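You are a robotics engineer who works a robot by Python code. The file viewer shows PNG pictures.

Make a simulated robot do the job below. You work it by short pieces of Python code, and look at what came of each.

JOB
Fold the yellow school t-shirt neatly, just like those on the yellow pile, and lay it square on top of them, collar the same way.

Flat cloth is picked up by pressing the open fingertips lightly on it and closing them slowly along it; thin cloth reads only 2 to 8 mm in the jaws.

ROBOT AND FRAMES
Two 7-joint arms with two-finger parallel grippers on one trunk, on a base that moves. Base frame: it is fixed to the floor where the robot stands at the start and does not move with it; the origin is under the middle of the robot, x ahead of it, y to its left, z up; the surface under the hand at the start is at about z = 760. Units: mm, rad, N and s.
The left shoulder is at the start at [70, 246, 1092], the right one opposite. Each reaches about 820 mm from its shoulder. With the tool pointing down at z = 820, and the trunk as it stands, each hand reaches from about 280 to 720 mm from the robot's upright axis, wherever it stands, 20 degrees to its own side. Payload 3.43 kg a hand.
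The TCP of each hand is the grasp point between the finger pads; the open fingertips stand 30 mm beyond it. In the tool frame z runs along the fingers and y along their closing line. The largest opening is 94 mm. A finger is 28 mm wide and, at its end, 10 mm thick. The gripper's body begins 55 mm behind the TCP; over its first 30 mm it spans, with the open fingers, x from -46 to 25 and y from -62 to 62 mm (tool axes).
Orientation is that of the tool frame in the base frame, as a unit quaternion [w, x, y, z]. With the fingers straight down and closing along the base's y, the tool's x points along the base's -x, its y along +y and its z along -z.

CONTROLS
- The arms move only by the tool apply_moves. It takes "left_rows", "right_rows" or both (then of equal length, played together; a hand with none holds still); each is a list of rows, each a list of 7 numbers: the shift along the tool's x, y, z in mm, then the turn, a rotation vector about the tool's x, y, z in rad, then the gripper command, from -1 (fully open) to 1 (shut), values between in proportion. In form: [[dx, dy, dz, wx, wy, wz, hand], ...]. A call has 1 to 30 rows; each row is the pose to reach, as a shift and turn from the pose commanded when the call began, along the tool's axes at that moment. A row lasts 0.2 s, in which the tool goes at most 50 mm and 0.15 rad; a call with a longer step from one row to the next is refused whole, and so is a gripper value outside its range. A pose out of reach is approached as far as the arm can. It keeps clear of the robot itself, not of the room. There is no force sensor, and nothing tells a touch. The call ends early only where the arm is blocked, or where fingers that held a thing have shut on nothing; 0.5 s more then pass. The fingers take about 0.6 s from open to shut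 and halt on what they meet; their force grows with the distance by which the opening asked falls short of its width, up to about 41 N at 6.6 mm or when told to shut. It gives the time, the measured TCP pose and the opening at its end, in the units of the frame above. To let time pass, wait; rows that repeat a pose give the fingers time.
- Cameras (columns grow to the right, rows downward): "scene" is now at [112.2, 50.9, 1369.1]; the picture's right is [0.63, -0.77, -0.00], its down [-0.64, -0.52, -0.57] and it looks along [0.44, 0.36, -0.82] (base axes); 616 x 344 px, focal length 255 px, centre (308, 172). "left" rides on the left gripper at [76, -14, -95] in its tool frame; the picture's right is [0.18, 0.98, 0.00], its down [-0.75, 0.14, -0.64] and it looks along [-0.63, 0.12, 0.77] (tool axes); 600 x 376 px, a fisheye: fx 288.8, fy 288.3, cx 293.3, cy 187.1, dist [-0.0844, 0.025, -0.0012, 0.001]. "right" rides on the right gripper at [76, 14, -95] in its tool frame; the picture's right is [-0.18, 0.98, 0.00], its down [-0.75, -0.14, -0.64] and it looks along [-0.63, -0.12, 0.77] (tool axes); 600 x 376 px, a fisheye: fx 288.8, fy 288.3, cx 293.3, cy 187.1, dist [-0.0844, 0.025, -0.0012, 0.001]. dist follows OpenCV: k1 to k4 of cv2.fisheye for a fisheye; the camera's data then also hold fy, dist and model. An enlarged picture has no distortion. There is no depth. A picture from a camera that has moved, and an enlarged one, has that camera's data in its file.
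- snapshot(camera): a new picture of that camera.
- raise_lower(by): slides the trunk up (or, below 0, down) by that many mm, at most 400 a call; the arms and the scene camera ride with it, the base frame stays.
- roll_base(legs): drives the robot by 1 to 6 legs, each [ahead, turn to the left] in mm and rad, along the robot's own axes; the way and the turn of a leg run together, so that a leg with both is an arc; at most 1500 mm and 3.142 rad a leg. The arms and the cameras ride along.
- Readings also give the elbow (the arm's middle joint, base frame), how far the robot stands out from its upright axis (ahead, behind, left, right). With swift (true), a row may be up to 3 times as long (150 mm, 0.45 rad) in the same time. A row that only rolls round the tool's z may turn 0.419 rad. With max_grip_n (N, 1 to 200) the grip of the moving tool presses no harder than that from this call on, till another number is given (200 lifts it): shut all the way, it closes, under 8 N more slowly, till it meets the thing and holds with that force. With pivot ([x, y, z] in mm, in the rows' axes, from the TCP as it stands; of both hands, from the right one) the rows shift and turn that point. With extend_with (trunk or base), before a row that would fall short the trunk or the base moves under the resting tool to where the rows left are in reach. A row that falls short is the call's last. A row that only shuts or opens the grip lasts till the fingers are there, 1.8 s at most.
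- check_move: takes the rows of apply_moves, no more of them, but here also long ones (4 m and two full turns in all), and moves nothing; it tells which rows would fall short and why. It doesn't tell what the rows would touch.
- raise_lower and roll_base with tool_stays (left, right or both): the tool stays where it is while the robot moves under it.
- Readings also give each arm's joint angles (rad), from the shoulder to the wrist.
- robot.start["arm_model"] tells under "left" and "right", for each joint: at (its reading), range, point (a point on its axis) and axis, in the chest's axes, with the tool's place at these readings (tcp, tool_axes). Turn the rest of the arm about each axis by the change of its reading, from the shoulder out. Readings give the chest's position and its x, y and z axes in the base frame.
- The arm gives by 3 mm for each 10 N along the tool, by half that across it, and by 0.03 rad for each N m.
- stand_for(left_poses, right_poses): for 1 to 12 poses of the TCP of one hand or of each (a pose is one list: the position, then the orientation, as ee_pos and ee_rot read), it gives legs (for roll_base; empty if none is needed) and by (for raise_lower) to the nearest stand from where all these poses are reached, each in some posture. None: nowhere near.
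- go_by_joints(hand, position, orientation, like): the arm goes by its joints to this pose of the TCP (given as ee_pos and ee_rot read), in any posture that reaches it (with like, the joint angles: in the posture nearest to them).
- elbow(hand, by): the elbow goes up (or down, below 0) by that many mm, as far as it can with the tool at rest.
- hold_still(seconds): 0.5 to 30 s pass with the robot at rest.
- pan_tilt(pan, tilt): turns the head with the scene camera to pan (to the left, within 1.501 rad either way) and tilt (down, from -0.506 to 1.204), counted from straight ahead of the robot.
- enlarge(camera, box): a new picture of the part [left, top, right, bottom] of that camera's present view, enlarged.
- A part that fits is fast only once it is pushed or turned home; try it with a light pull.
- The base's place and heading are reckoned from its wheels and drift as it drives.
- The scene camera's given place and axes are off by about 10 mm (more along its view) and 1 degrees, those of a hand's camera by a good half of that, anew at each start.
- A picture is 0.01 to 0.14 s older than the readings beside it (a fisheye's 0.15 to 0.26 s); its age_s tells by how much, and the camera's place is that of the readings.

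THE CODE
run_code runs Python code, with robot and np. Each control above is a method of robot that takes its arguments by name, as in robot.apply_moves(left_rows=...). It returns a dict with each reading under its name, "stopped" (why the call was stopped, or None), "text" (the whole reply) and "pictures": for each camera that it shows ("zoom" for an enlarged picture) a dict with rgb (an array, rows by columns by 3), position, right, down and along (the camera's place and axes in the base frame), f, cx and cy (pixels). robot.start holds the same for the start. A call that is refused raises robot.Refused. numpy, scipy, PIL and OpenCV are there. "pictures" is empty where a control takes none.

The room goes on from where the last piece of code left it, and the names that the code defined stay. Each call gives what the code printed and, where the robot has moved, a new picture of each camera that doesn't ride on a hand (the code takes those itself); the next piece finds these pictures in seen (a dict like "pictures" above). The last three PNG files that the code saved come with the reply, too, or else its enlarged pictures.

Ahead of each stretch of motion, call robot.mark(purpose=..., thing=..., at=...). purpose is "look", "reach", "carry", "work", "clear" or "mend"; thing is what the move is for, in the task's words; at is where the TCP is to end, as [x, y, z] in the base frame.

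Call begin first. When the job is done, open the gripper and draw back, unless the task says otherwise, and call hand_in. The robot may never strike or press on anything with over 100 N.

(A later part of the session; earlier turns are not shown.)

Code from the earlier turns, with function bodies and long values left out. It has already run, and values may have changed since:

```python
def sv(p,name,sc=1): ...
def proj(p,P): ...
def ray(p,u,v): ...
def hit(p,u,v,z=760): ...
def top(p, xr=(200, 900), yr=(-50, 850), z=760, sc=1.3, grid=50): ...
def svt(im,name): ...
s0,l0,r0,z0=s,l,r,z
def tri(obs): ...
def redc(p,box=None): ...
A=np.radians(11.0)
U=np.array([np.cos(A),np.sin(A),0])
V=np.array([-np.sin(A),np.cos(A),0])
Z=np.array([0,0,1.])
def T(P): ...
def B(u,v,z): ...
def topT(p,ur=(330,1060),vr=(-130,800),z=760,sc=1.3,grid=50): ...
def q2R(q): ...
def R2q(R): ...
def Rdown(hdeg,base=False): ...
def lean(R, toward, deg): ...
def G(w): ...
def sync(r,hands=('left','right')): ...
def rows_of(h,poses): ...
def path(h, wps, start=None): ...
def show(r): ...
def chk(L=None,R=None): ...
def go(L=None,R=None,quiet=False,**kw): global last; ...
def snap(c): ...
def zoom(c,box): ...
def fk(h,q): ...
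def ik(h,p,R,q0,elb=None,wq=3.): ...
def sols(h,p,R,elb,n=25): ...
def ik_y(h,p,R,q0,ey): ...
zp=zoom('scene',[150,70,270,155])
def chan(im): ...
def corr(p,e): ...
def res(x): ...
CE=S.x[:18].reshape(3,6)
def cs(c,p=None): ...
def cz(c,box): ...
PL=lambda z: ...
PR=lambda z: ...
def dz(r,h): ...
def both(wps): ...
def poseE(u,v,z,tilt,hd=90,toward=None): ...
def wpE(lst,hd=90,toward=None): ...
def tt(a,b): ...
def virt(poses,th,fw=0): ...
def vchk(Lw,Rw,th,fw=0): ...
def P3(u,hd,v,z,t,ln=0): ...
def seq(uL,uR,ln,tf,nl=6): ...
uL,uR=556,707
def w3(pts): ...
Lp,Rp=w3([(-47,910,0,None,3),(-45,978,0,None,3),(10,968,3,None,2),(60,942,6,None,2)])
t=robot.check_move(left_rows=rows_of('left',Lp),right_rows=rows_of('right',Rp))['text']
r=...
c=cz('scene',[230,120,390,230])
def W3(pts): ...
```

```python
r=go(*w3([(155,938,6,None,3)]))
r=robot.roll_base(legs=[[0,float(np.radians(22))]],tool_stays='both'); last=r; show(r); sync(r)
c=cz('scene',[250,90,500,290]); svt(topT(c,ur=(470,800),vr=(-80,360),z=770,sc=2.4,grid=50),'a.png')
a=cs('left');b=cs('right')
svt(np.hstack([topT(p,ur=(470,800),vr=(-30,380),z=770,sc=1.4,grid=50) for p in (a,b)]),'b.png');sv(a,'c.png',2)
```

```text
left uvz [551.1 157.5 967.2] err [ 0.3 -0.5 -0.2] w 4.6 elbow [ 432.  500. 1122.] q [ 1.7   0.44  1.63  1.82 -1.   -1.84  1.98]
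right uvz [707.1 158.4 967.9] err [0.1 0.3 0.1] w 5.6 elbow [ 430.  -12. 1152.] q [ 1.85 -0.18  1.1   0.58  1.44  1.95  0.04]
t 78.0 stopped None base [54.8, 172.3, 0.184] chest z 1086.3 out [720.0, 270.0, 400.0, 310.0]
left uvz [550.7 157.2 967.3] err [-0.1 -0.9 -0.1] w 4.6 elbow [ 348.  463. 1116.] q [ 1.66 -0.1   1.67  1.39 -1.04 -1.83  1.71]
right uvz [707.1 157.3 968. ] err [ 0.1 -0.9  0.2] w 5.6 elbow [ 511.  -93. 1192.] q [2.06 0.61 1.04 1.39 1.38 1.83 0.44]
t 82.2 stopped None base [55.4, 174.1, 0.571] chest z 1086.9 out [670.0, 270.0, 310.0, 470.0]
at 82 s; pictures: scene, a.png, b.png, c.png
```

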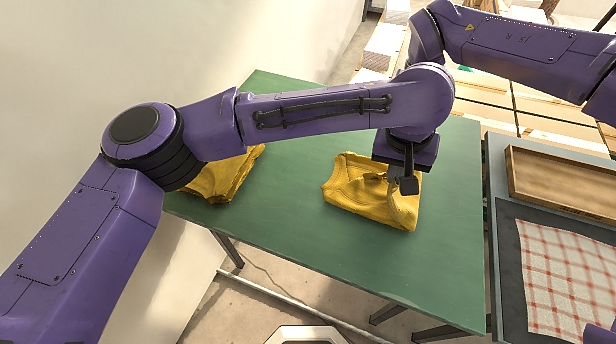

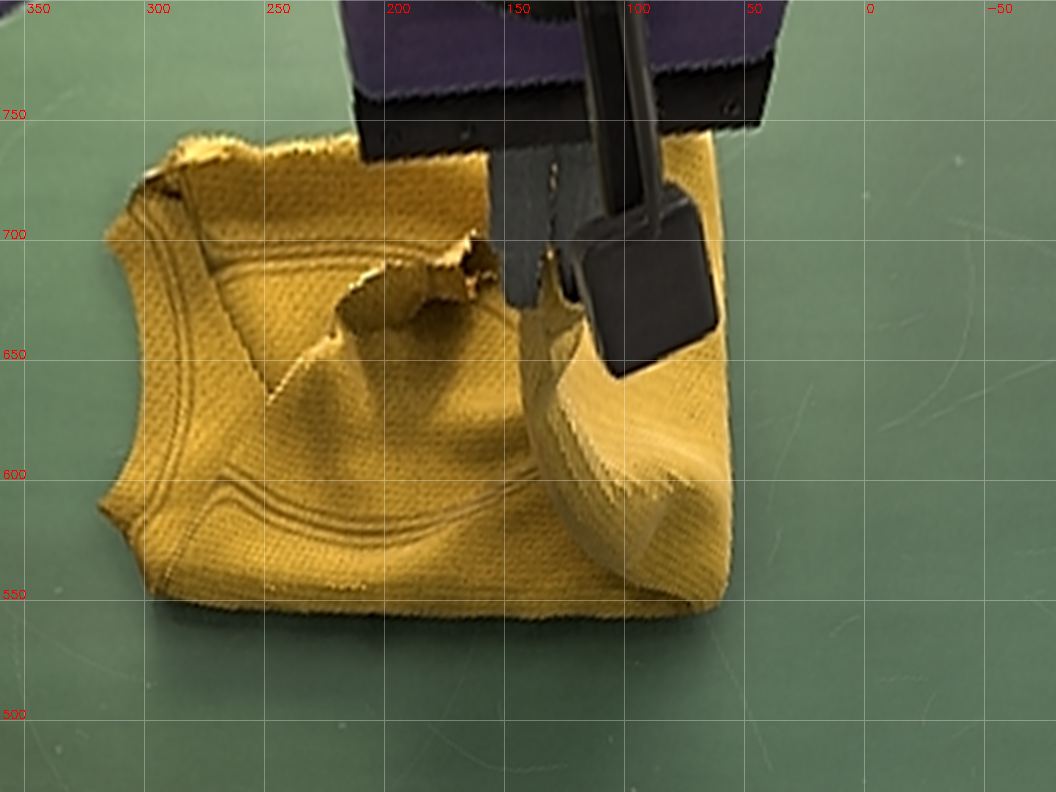

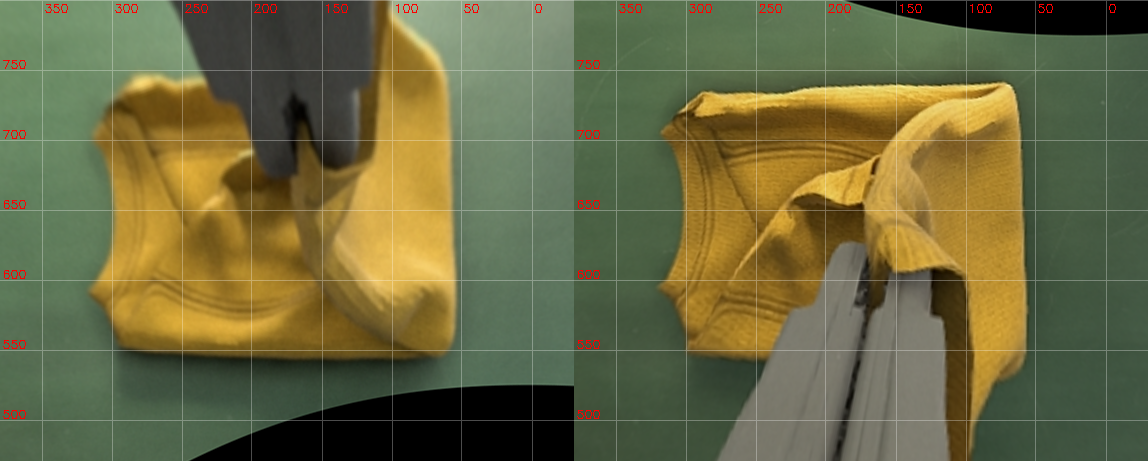

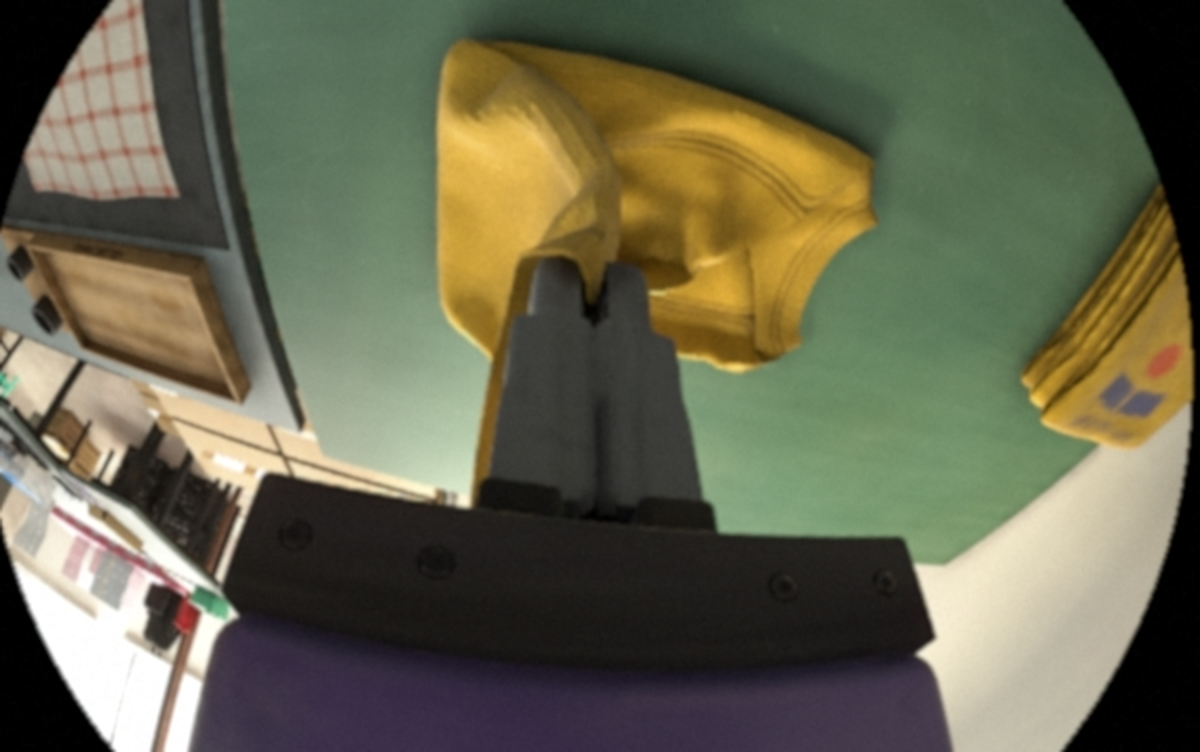

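```python
uL,uR=565,716
Lp,Rp=w3([(200,912,10,None,2),(238,865,15,None,2),(258,822,18,None,2),(261,797,18,None,2)])
t=robot.check_move(left_rows=rows_of('left',Lp),right_rows=rows_of('right',Rp))['text']; print(t)
if 'every row' in t:
    r=go(Lp,Rp)
    c=cz('scene',[290,120,450,250]); sv(c,'a.png',2)
    a=cs('left');b=cs('right'); sv(a,'b.png',2); sv(b,'c.png',2)
```

```text
every row is in reach
left uvz [559.7 270.9 825.3] err [-0.1  0.8  0.2] w 4.4 elbow [ 293.  571. 1006.] q [ 1.27  0.31  1.68  1.6  -1.37 -1.47  1.33]
right uvz [715.8 270.9 825.7] err [-0.2  0.6  0.2] w 5.6 elbow [ 506.   82. 1093.] q [1.65 0.01 0.96 0.69 1.34 1.84 0.4 ]
t 84.4 stopped None base [55.4, 174.1, 0.571] chest z 1087.1 out [730.0, 270.0, 370.0, 310.0]
at 84 s; pictures: scene, a.png, b.png, c.png
```

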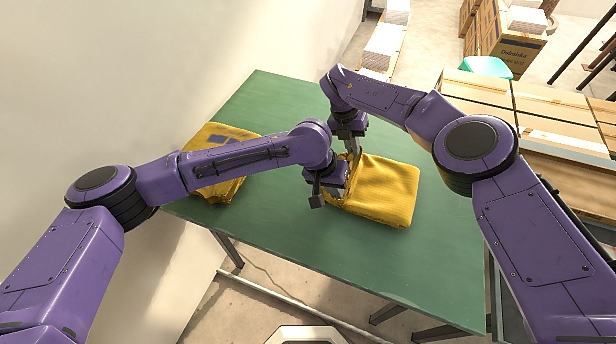

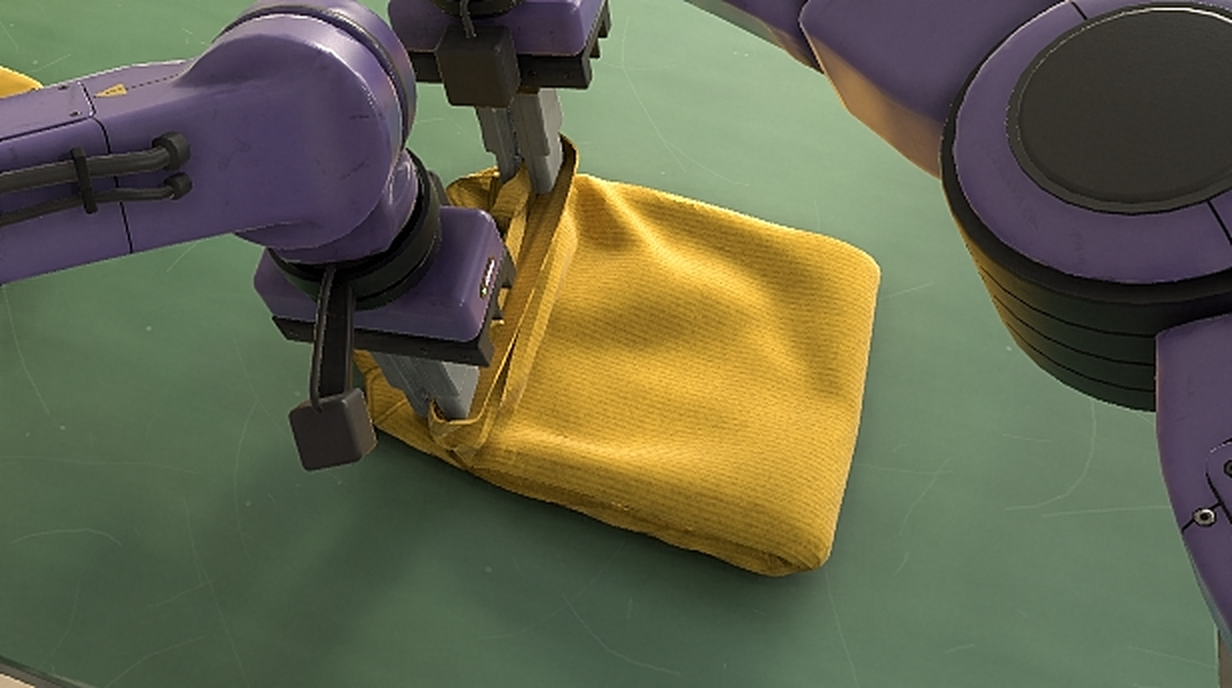

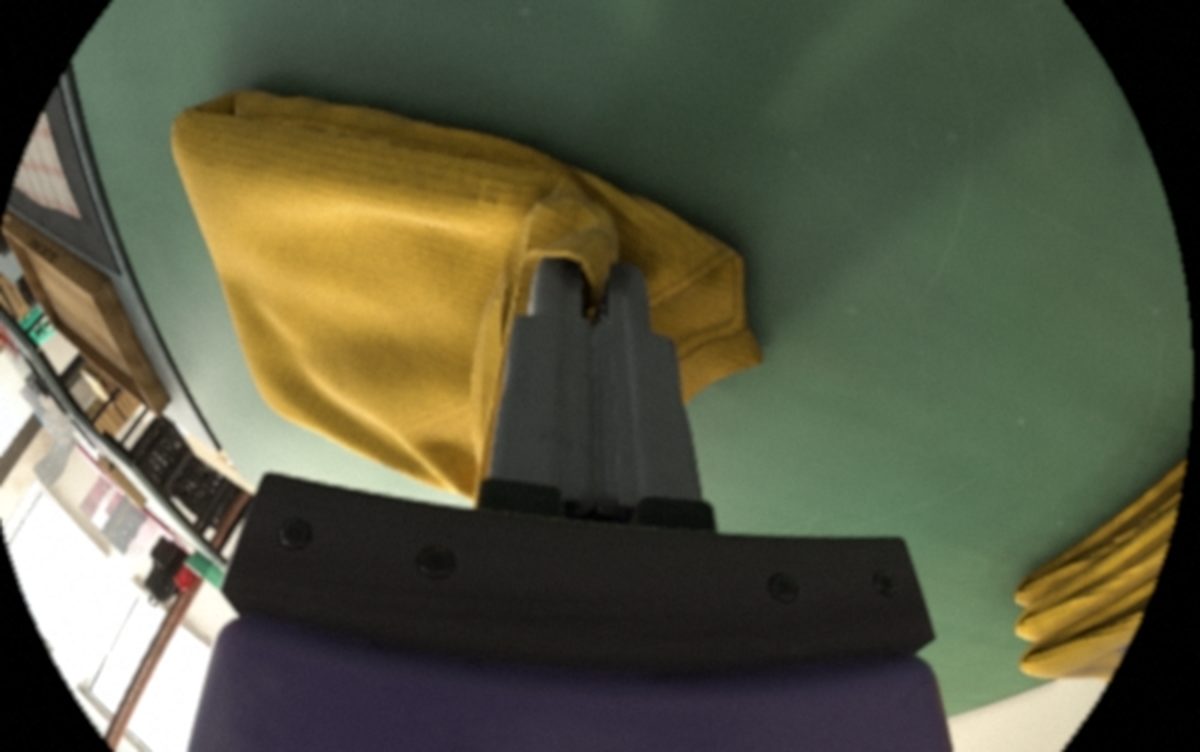

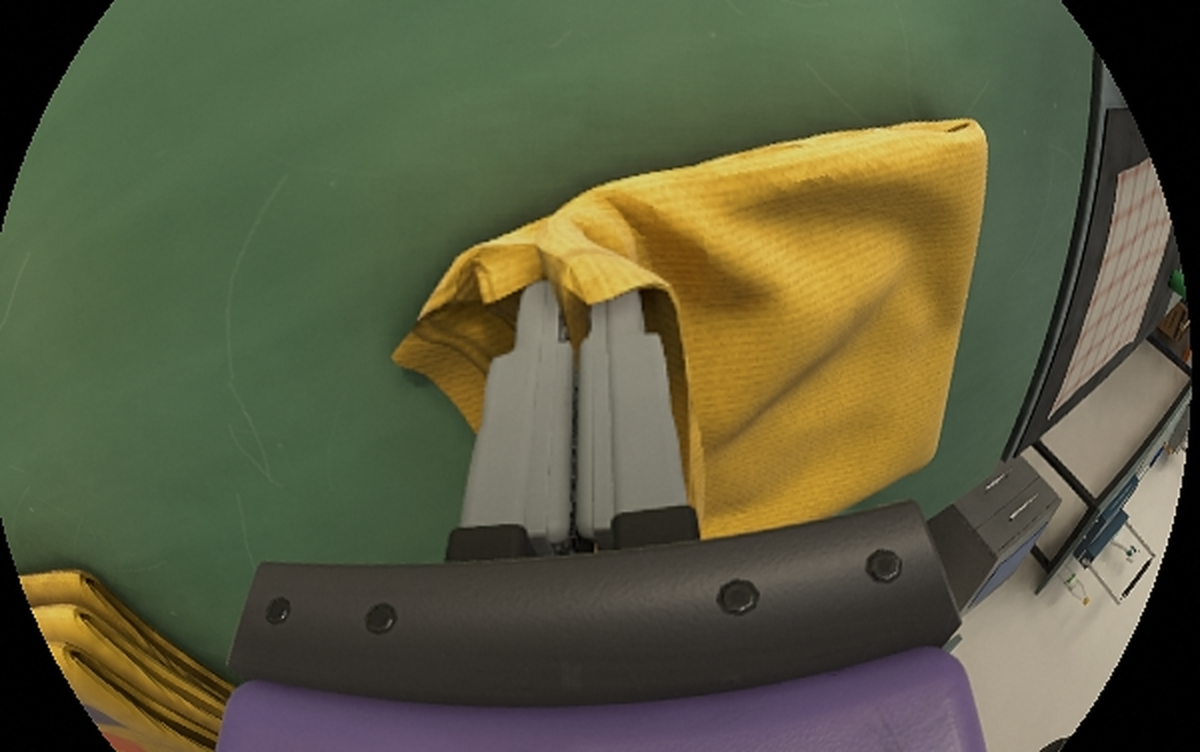

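```python
svt(topT(c,ur=(490,790),vr=(0,360),z=780,sc=3,grid=25),'a.png')
svt(np.hstack([topT(p,ur=(490,790),vr=(0,360),z=780,sc=1.7,grid=25) for p in (a,b)]),'b.png')
print('fold near',tt((c,828/2,566/2),(a,178/2,118/2)),'fold far',tt((c,878/2,262/2),(b,982/2,125/2)))
```

```text
fold near (array([551.5,  71.6, 783.6]), [np.float64(1.2), np.float64(1.2)]) fold far (array([739.1,  72.8, 780.6]), [np.float64(1.6), np.float64(1.6)])
at 84 s; pictures: a.png, b.png
```

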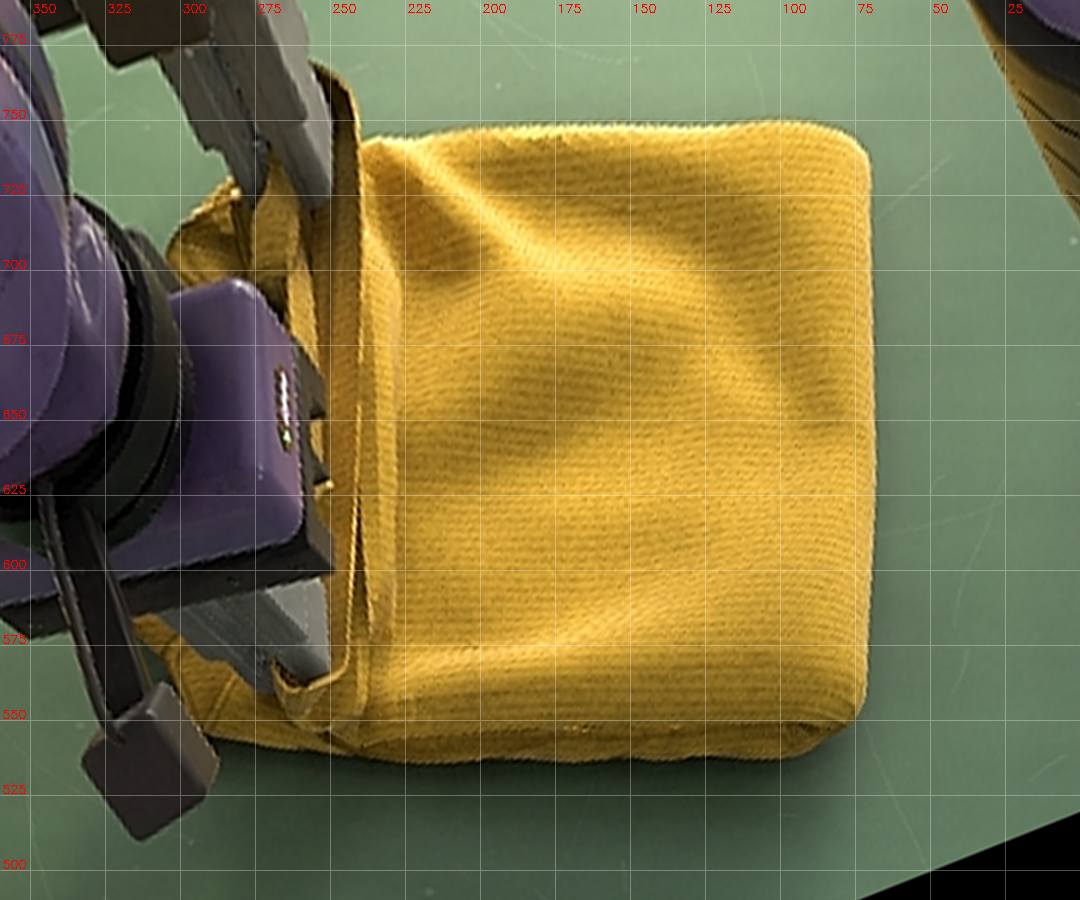

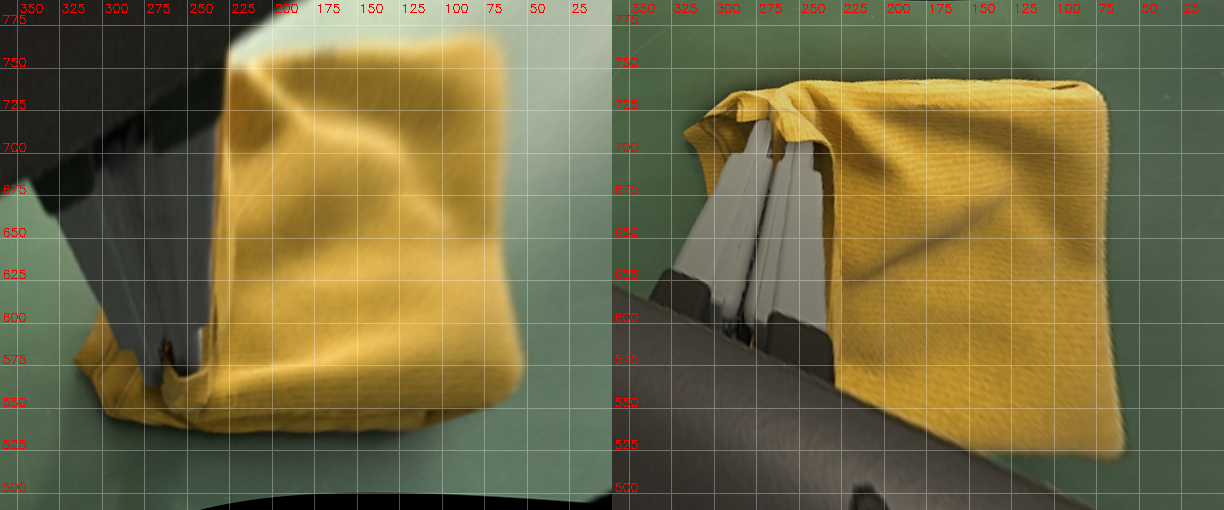

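```python
robot.mark(purpose='clear',thing='yellow school t-shirt',at=[*P3(uL,180,295,880,0,10)[0]])
Lp,Rp=w3([(264,796,18,G(14),1),(274,797,15,G(28),2),(290,802,10,None,2),(298,822,6,None,2),(298,880,2,None,2)])
t=robot.check_move(left_rows=rows_of('left',Lp),right_rows=rows_of('right',Rp))['text']; print(t)
if 'every row' in t:
    r=go(Lp,Rp)
    c=cz('scene',[290,120,450,250]); sv(c,'a.png',2)
    a=cs('left');b=cs('right'); sv(a,'b.png',2); sv(b,'c.png',2)
```

```text
every row is in reach
left uvz [559.5 299.9 909.4] err [-0.3  0.8 -0.1] w 28.4 elbow [ 311.  564. 1077.] q [ 1.52  0.27  1.64  1.61 -1.17 -1.82  1.54]
right uvz [715.9 299.6 910. ] err [-0.1  0.6  0. ] w 28.4 elbow [ 519.   37. 1140.] q [1.79 0.18 1.15 0.9  1.43 1.74 0.49]
t 86.8 stopped None base [55.3, 174.1, 0.571] chest z 1089.0 out [730.0, 270.0, 360.0, 350.0]
at 87 s; pictures: scene, a.png, b.png, c.png
```

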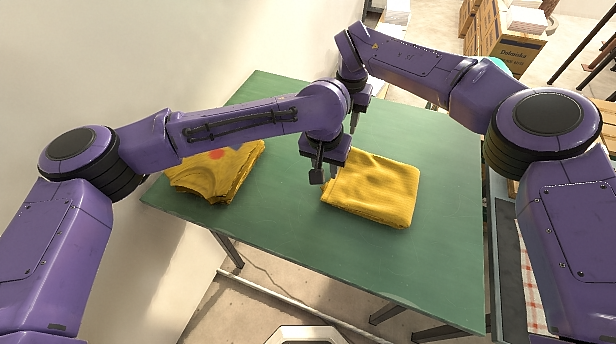

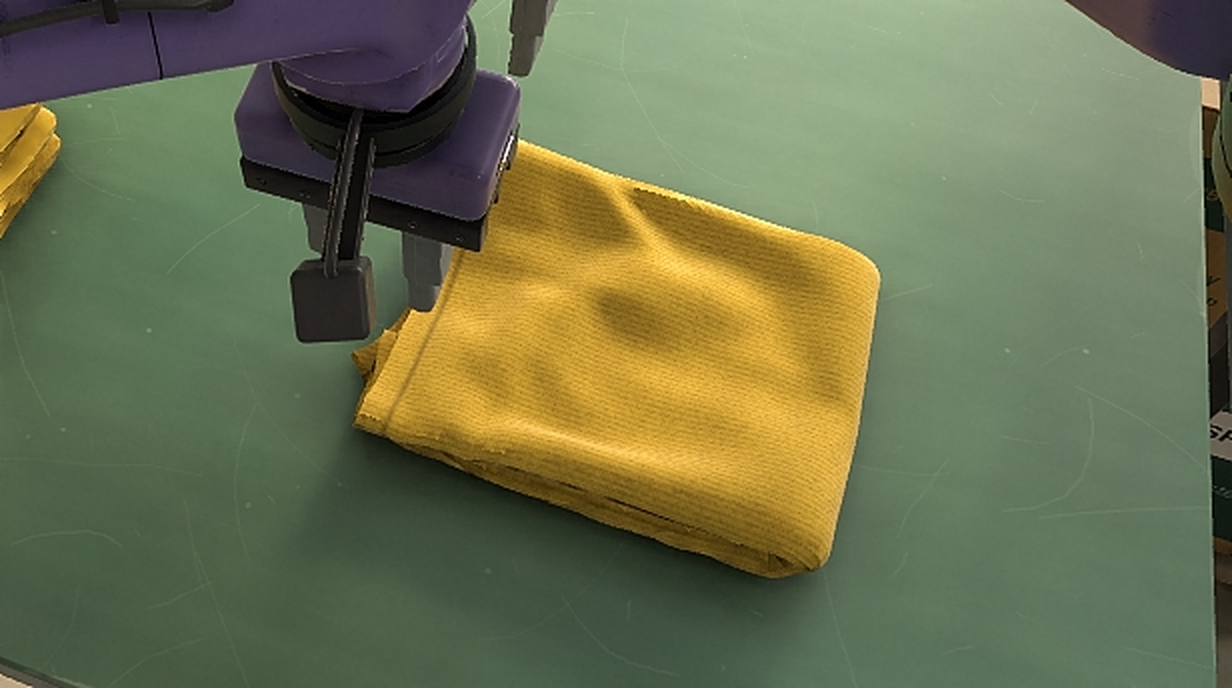

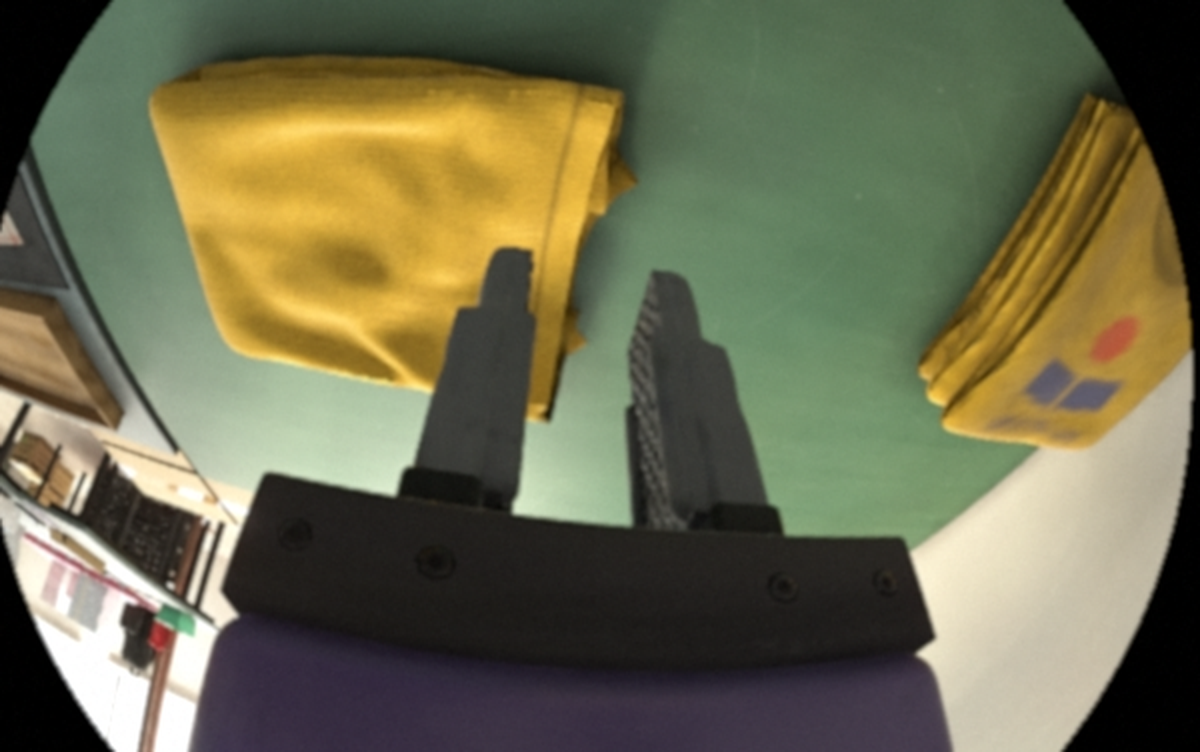

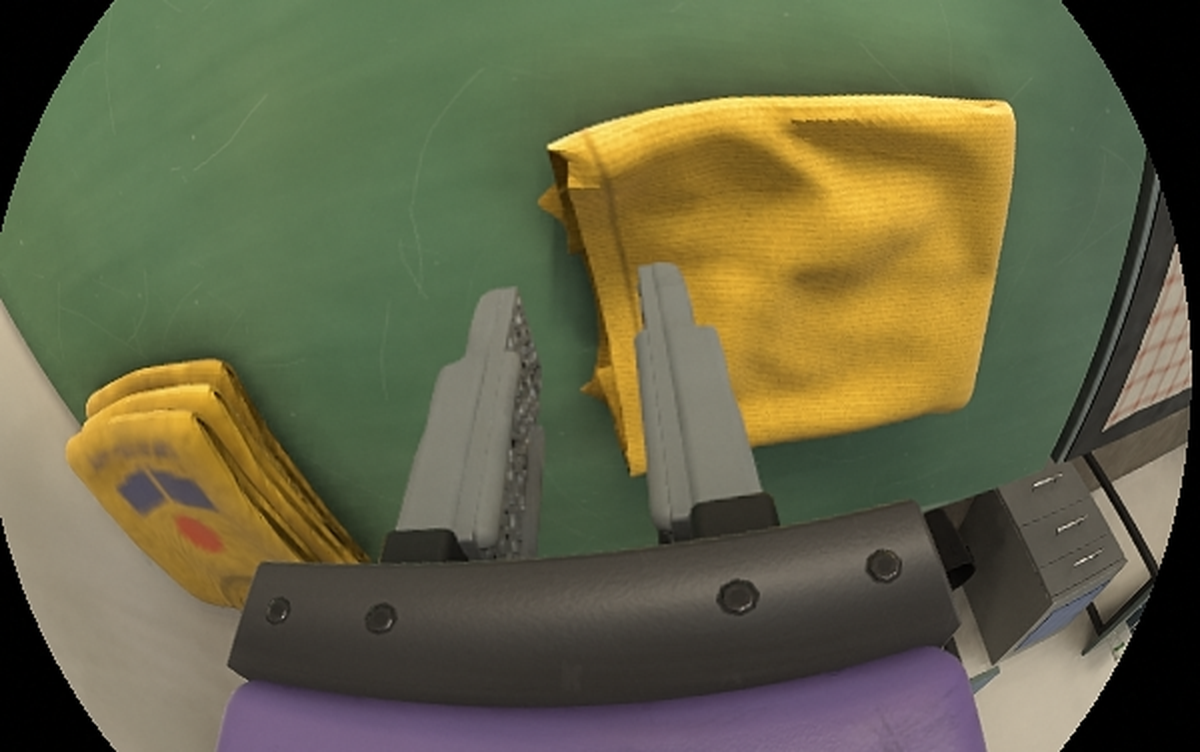

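```python
svt(topT(c,ur=(490,790),vr=(0,360),z=785,sc=3,grid=25),'a.png')
svt(np.hstack([topT(p,ur=(490,790),vr=(0,360),z=785,sc=1.7,grid=25) for p in (a,b)]),'b.png')
print(redc(a),redc(b))
print('hem near',tt((a,622/2,93/2),(b,632/2,475/2)),'hem far',tt((a,546/2,420/2),(b,548/2,146/2)))
print('tips',tt((a,637/2,182/2),(b,581/2,389/2)),tt((a,586/2,346/2),(b,538/2,203/2)))
ra=[q for q,n in redc(a) if q[0]>500][0]; rb=[q for q,n in redc(b) if q[0]<150][0]
print('pile red',tt((a,*ra),(b,*rb)))
zpc=corr(zp,CE[0]); l0c=corr(l0,CE[1]); print(redc(zp))
print('pile red old',tt((zpc,*redc(zp)[0][0]),(l0c,463.4,114.3)))
svt(np.hstack([topT(p,ur=(390,730),vr=(470,780),z=800,sc=1.9,grid=25) for p in (zpc,b)]),'c.png')
```

```text
[(array([557. , 169.7]), np.int32(202)), (array([ 79.9, 318.5]), np.int32(93))] [(array([ 99. , 266.6]), np.int32(168))]
hem near (array([540.8, 302.6, 788.5]), [np.float64(0.2), np.float64(0.2)]) hem far (array([740.2, 304.3, 799.2]), [np.float64(2.0), np.float64(2.0)])
tips (array([592.8, 321.4, 765.4]), [np.float64(0.7), np.float64(0.7)]) (array([705.5, 318.7, 767.3]), [np.float64(0.8), np.float64(0.8)])
pile red (array([557. , 619.3, 818.4]), [np.float64(1.9), np.float64(1.9)])
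[(array([316.7, 134.7]), np.int32(1148))]
pile red old (array([559.2, 614.6, 817. ]), [np.float64(0.1), np.float64(0.1)])
at 87 s; pictures: a.png, b.png, c.png
```

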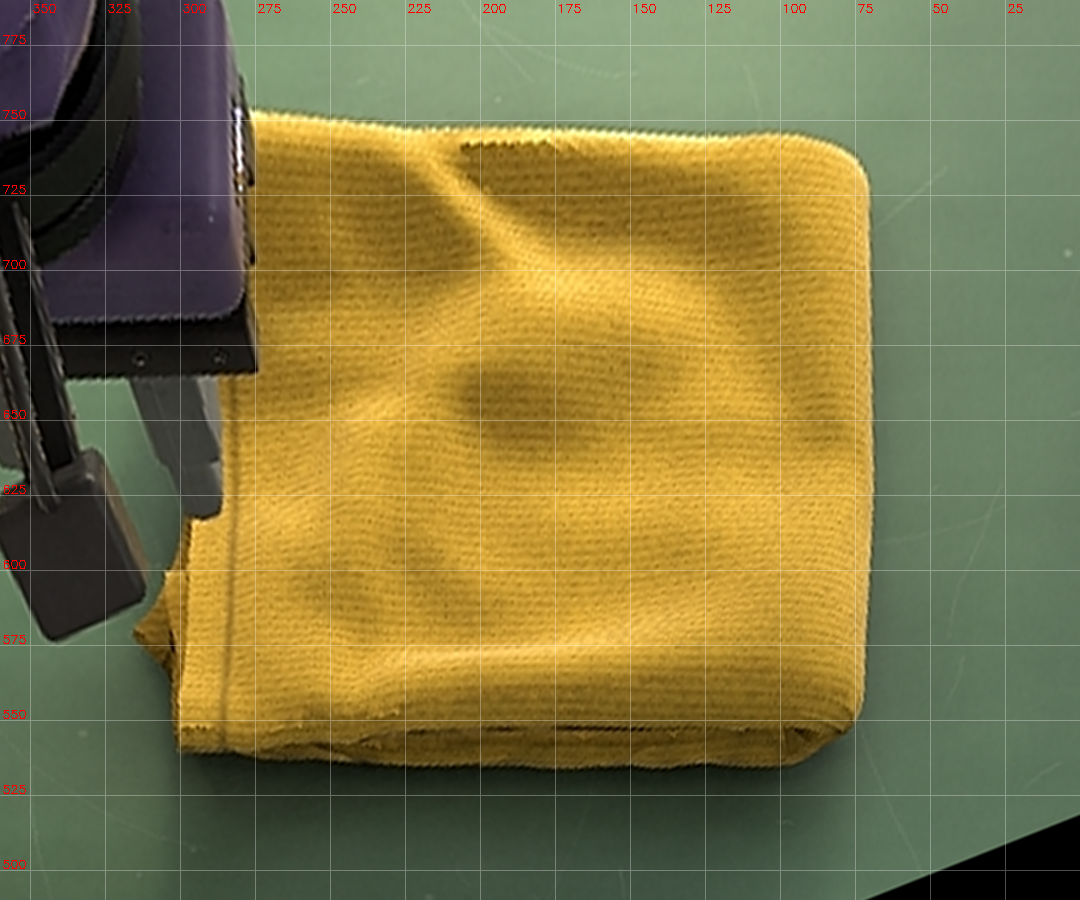

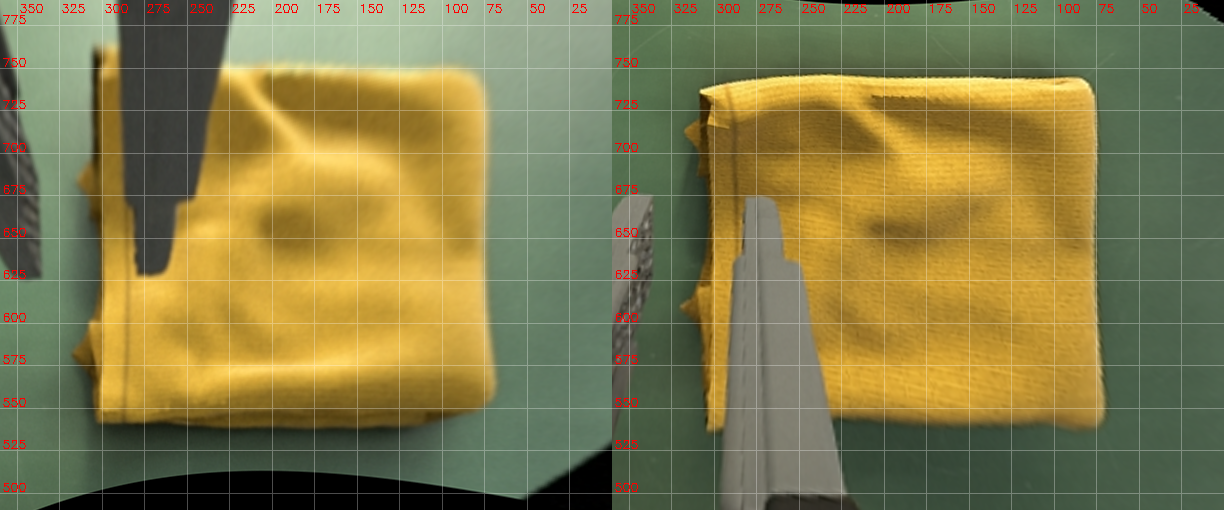

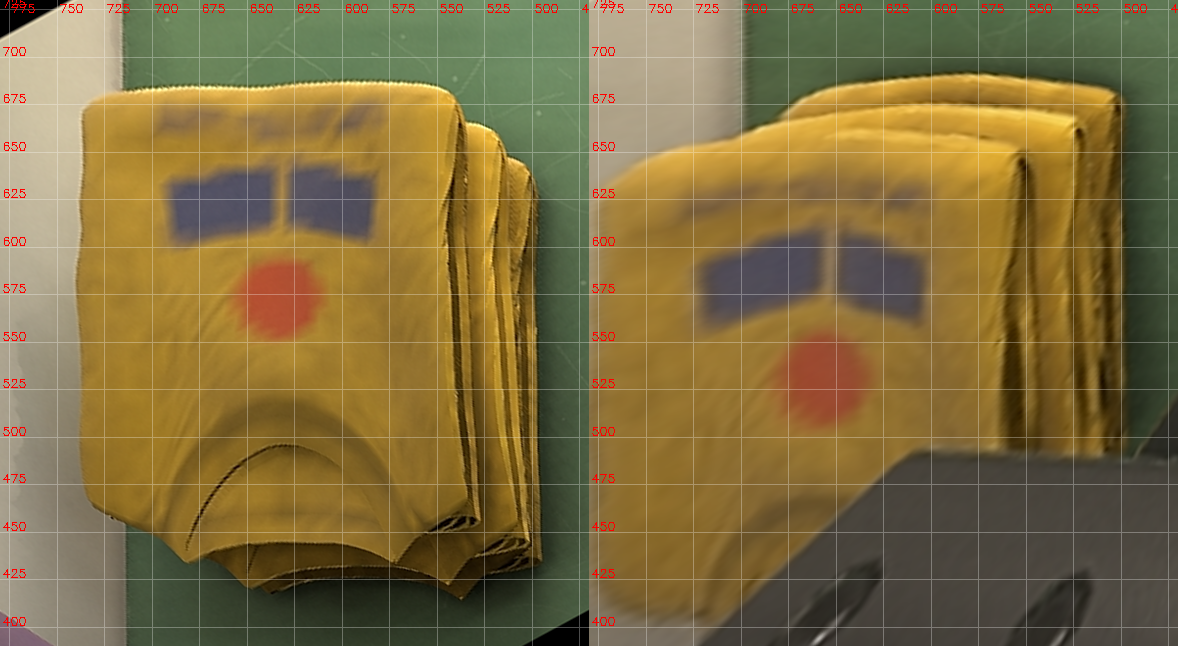

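```python
svt(topT(zpc,ur=(390,730),vr=(470,780),z=815,sc=2.5,grid=25),'a.png')
def Pg(u,v,z,t):   # E pose, wrist toward -v
    R_=lean(Rdown(180),-V,t); return B(u,v,z)-30*R_[:,2],R_
def Pp(u,v,z,t,hd=90):
    R_=lean(Rdown(hd),U,t); return B(u,v,z)-30*R_[:,2],R_
def Plow(vl,zl,w,t,u=642):
    tr=np.radians(t); return Pg(u,vl+w/2*np.cos(tr),zl+w/2*np.sin(tr),t)
PRE=Pg(642,45,850,52)
PARK=(B(400,-150,950),lean(Rdown(-101),-V,35))
carry=[(*Pg(642,90,860,35),None,2),(*Pg(642,130,950,15),None,2),(*Pg(640,200,1020,0),None,2),(*Pg(620,290,1075,0),None,2),(*Pp(500,480,1090,0,135),None,2),(*Pp(400,618,1078,0),None,2),
 (*Pp(445,618,1026,0),None,1),(*Pp(550,618,960,12),None,2),(*Pp(640,618,865,25),None,2),(*Pp(665,618,832,30),None,1),(*Pp(685,618,845,25),None,1)]
for th in (-47,-52,-57):
    vchk([(*PRE,G(55),4),(*Plow(76,770,55,52),None,2),(*Plow(76,770,6,52),None,1)]+carry,[(*PARK,None,4),(*PARK,None,22)],th)
```

```text
th -47 fw 0: left hand would fall short: row 16, 17, 18, 19, 20, 21, 22, 23, 24, 25, 26 (row 16: joint 1, 6 at its end (1 is at the shoulder); short by 29.0 mm and 0.105 rad; another posture of the arm reaches the last pose; with extend_with the robot looks for a place from which the rows are in reach)
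th -52 fw 0: left hand would fall short: row 16, 17, 18, 19, 20, 21, 22, 23, 24, 25, 26 (row 16: joint 1, 6 at its end (1 is at the shoulder); short by 74.0 mm and 0.262 rad; another posture of the arm reaches the last pose; with extend_with the robot looks for a place from which the rows are in reach)
th -57 fw 0: left hand would fall short: row 15, 16, 17, 18, 19, 20, 21, 22, 23, 24, 25, 26 (row 15: joint 1, 6 at its end (1 is at the shoulder); short by 8.0 mm and 0.0 rad; another posture of the arm reaches the last pose; with extend_with the robot looks for a place from which the rows are in reach)
at 87 s; pictures: scene, a.png
```

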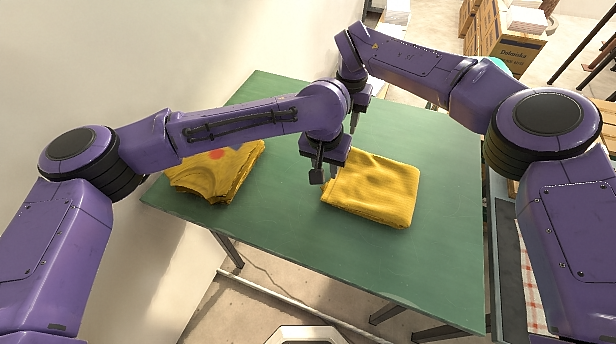

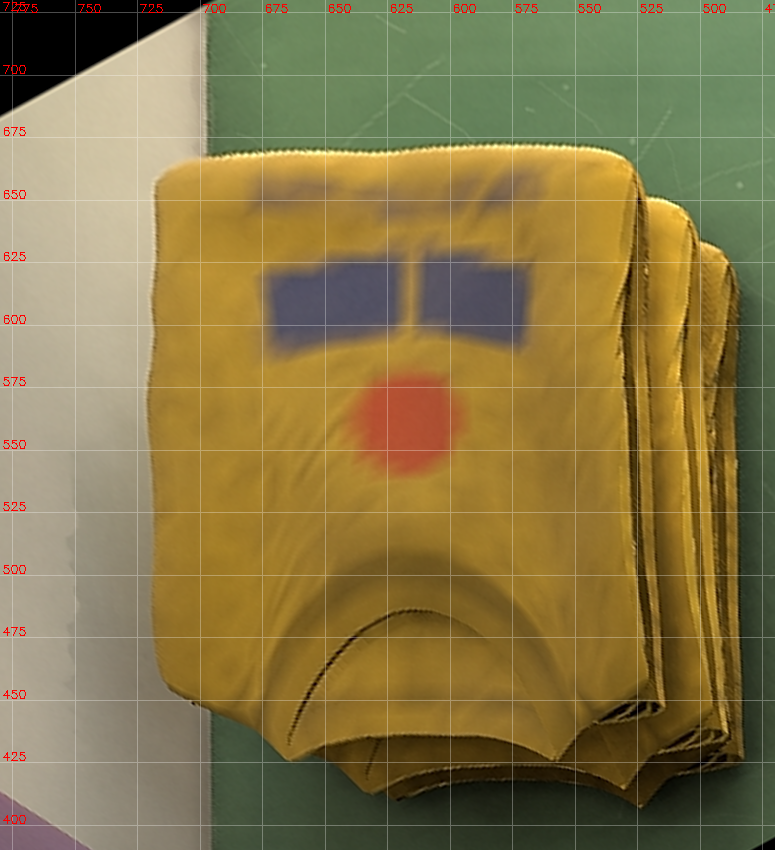

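```python
def vc(Lw,th,dz=0):
    w=[(virt([(p,R_,0)],th-22)[0][0]-dz*Z,virt([(p,R_,0)],th-22)[0][1],g,n) for p,R_,g,n in Lw]
    Lr=path('left',w); pk=virt([(*PARK,0)],-52)[0]
    Rr=path('right',[(pk[0],pk[1],None,2),(None,None,None,len(Lr)-2)])
    print('th',th,'dz',dz,robot.check_move(left_rows=rows_of('left',Lr),right_rows=rows_of('right',Rr))['text'][:150])
pick=[(*PRE,G(55),4),(*Plow(76,770,55,52),None,2),(*Plow(76,770,6,52),None,1)]
for th in (-15,-20,-25):
    for dz_ in (0,-100): vc(pick,th,dz_)
def lay(tf): return [(*Pg(620,290,1075,0),None,3),(*Pp(500,480,1090,0,135),None,2),(*Pp(400,618,1078,0),None,2),(*Pp(445,618,1026,0),None,1),(*Pp(550,618,960,tf*.4),None,2),(*Pp(640,618,865,tf*.8),None,2),(*Pp(665,618,832,tf),None,1),(*Pp(682,618,845,tf-5),None,1)]
print()
for th,dz_,tf in [(0,0,15),(-5,0,20),(-10,0,22),(-10,80,20),(-20,80,25),(-20,160,20),(-25,160,25)]: print(tf,end=' '); vc(lay(tf),th,dz_)
```

```text
th -15 dz 0 left hand would fall short: row 2, 4, 5, 6, 7 (row 2: the arm would meet the other arm; short by 19.0 mm and 0.192 rad; no clear posture reaches the l
th -15 dz -100 left hand would fall short: row 4, 5, 7 (row 4: the arm would meet the robot's body; short by 25.0 mm and 0.244 rad; no clear posture reaches the last
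th -20 dz 0 left hand would fall short: row 4, 5, 7 (row 4: joint 2 at its end (1 is at the shoulder); short by 15.0 mm and 0.14 rad; no clear posture reaches the
th -20 dz -100 left hand would fall short: row 4 (row 4: the arm would meet the robot's body; short by 15.0 mm and 0.122 rad; no clear posture reaches the last pose 
th -25 dz 0 every row is in reach
th -25 dz -100 every row is in reach

15 th 0 dz 0 left hand would fall short: row 7, 8 (row 7: joint 1, 6 at its end (1 is at the shoulder); short by 82.0 mm and 0.367 rad; another posture of the arm 
20 th -5 dz 0 left hand would fall short: row 6, 7, 8, 9 (row 6: joint 1, 6 at its end (1 is at the shoulder); short by 45.0 mm and 0.209 rad; another posture of th
22 th -10 dz 0 left hand would fall short: row 5, 6, 7, 8, 9, 10 (row 5: joint 1, 6 at its end (1 is at the shoulder); short by 7.0 mm and 0.017 rad; another posture
20 th -10 dz 80 every row is in reach
25 th -20 dz 80 every row is in reach
20 th -20 dz 160 left hand would fall short: row 7 (row 7: joint 2, 6 at its end (1 is at the shoulder); short by 17.0 mm and 0.07 rad; another posture of the arm reac
25 th -25 dz 160 left hand would fall short: row 7, 8, 9 (row 7: joint 2, 6 at its end (1 is at the shoulder); short by 74.0 mm and 0.332 rad; another posture of the a
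at 87 s; pictures: scene
```

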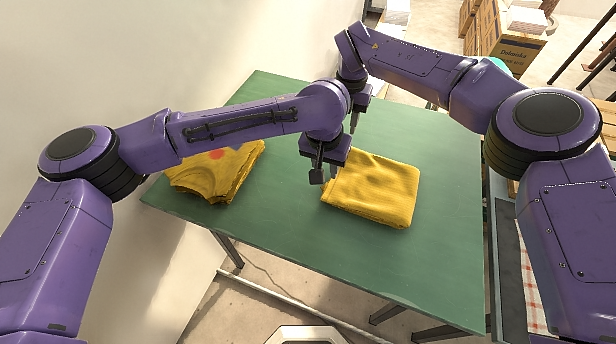

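```python
def lay(tf): return [(*Pg(642,130,950,15),None,3),(*Pg(620,290,1075,0),None,2),(*Pp(520,480,1085,0,135),None,2),(*Pp(410,618,1070,0),None,2),(*Pp(445,618,1026,0),None,1),(*Pp(550,618,960,tf*.4),None,2),(*Pp(640,618,865,tf*.8),None,2),(*Pp(665,618,832,tf),None,1),(*Pp(682,618,845,tf-5),None,1)]
for th,dz_,tf in [(-25,60,28),(-25,80,28),(-25,100,28),(-23,60,28),(-23,80,28),(-23,100,28)]: print(tf,end=' '); vc(lay(tf),th,dz_)
pick=[(*Pg(642,60,850,45),G(55),4),(*Plow(76,770,50,50),None,2),(*Plow(76,770,6,50),None,1)]
for th,dz_ in [(-23,0),(-23,60),(-25,60),(-25,80),(-27,80)]: vc(pick,th,dz_)
```

```text
28 th -25 dz 60 every row is in reach
28 th -25 dz 80 every row is in reach
28 th -25 dz 100 every row is in reach
28 th -23 dz 60 every row is in reach
28 th -23 dz 80 every row is in reach
28 th -23 dz 100 every row is in reach
th -23 dz 0 every row is in reach
th -23 dz 60 left hand would fall short: row 7 (row 7: the arm is stretched; short by 17.0 mm and 0.0 rad; the last pose is in reach with the trunk moved by -50.0 
th -25 dz 60 left hand would fall short: row 7 (row 7: the arm is stretched; short by 6.0 mm and 0.0 rad; the last pose is in reach with the trunk moved by -50.0 m
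th -25 dz 80 left hand would fall short: row 7 (row 7: the arm is stretched; short by 16.0 mm and 0.0 rad; the last pose is in reach with the trunk moved by -50.0 
th -27 dz 80 left hand would fall short: row 7 (row 7: the arm is stretched; short by 5.0 mm and 0.0 rad; the last pose is in reach with the trunk moved by -50.0 m
at 87 s; pictures: scene
```

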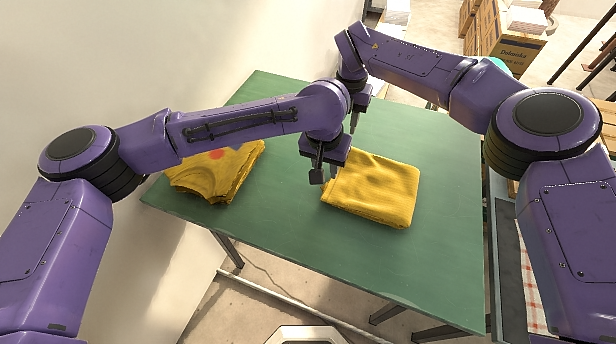

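```python
dth=-25-np.degrees(last['robot x, y, heading'][2]-A)
pl=virt([(*Pg(642,45,895,50),0)],dth)[0]; pk=virt([(*PARK,0)],dth)[0]
L=path('left',[(B(535,380,925),None,G(55),3),(pl[0],pl[1],None,11)])
R=path('right',[(B(690,200,945),None,None,3),(pk[0],pk[1],None,11)])
t=robot.check_move(left_rows=rows_of('left',L),right_rows=rows_of('right',R))['text']; print(dth,t,T(pl[0]),T(pk[0]))
if 'every row' in t:
    robot.mark(purpose='reach',thing='folded yellow t-shirt',at=[*Pg(642,45,895,50)[0]])
    r=go(L,R)
    if not r['stopped']:
        r=robot.roll_base(legs=[[0,float(np.radians(dth))]]); last=r; sync(r); show(r)
        r=robot.pan_tilt(pan=0.62,tilt=0.95); last=r
```

```text
-46.715890101970004 every row is in reach [568.38 469.16 914.28] [527.68 175.05 950.  ]
left uvz [568.6 469.1 914.8] err [ 0.2 -0.   0.5] w 55.6 elbow [ 352.  426. 1109.] q [ 1.74 -0.27  0.68  0.56  0.13 -2.8   2.24]
right uvz [527.3 174.9 950.1] err [-0.4 -0.1  0.1] w 28.4 elbow [ 481. -211. 1122.] q [1.83 1.08 1.33 1.99 1.81 1.5  1.68]
t 90.3 stopped None base [55.4, 174.1, 0.571] chest z 1087.2 out [680.0, 270.0, 310.0, 560.0]
left uvz [642.5  16.9 914.6] err [0. 0. 0.] w 55.6 elbow [ 465.  148. 1112.] q [ 1.74 -0.26  0.7   0.58  0.1  -2.77  2.22]
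right uvz [ 399.6 -152.9  950.2] err [0. 0. 0.] w 28.4 elbow [  84. -380. 1122.] q [1.83 1.08 1.33 1.99 1.81 1.5  1.68]
t 93.0 stopped None base [58.6, 172.0, -0.257] chest z 1087.2 out [680.0, 270.0, 310.0, 560.0]
at 94 s; pictures: scene
```

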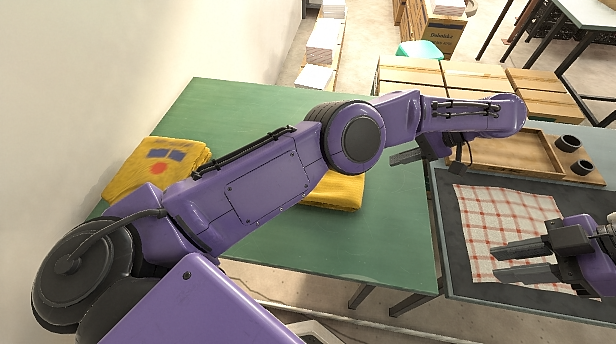

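```python
a=cs('left'); b=cs('right'); sv(a,'a.png',2); sv(b,'b.png',2)
c=cz('scene',[290,150,390,225])
svt(np.hstack([topT(p,ur=(490,790),vr=(0,360),z=780,sc=1.7,grid=25) for p in (a,c)]),'c.png')
print(T(a['position']),T(b['position']))
```

```text
[558.92 -66.7  967.4 ] [ 366.79 -272.08  985.23]
at 94 s; pictures: a.png, b.png, c.png
```

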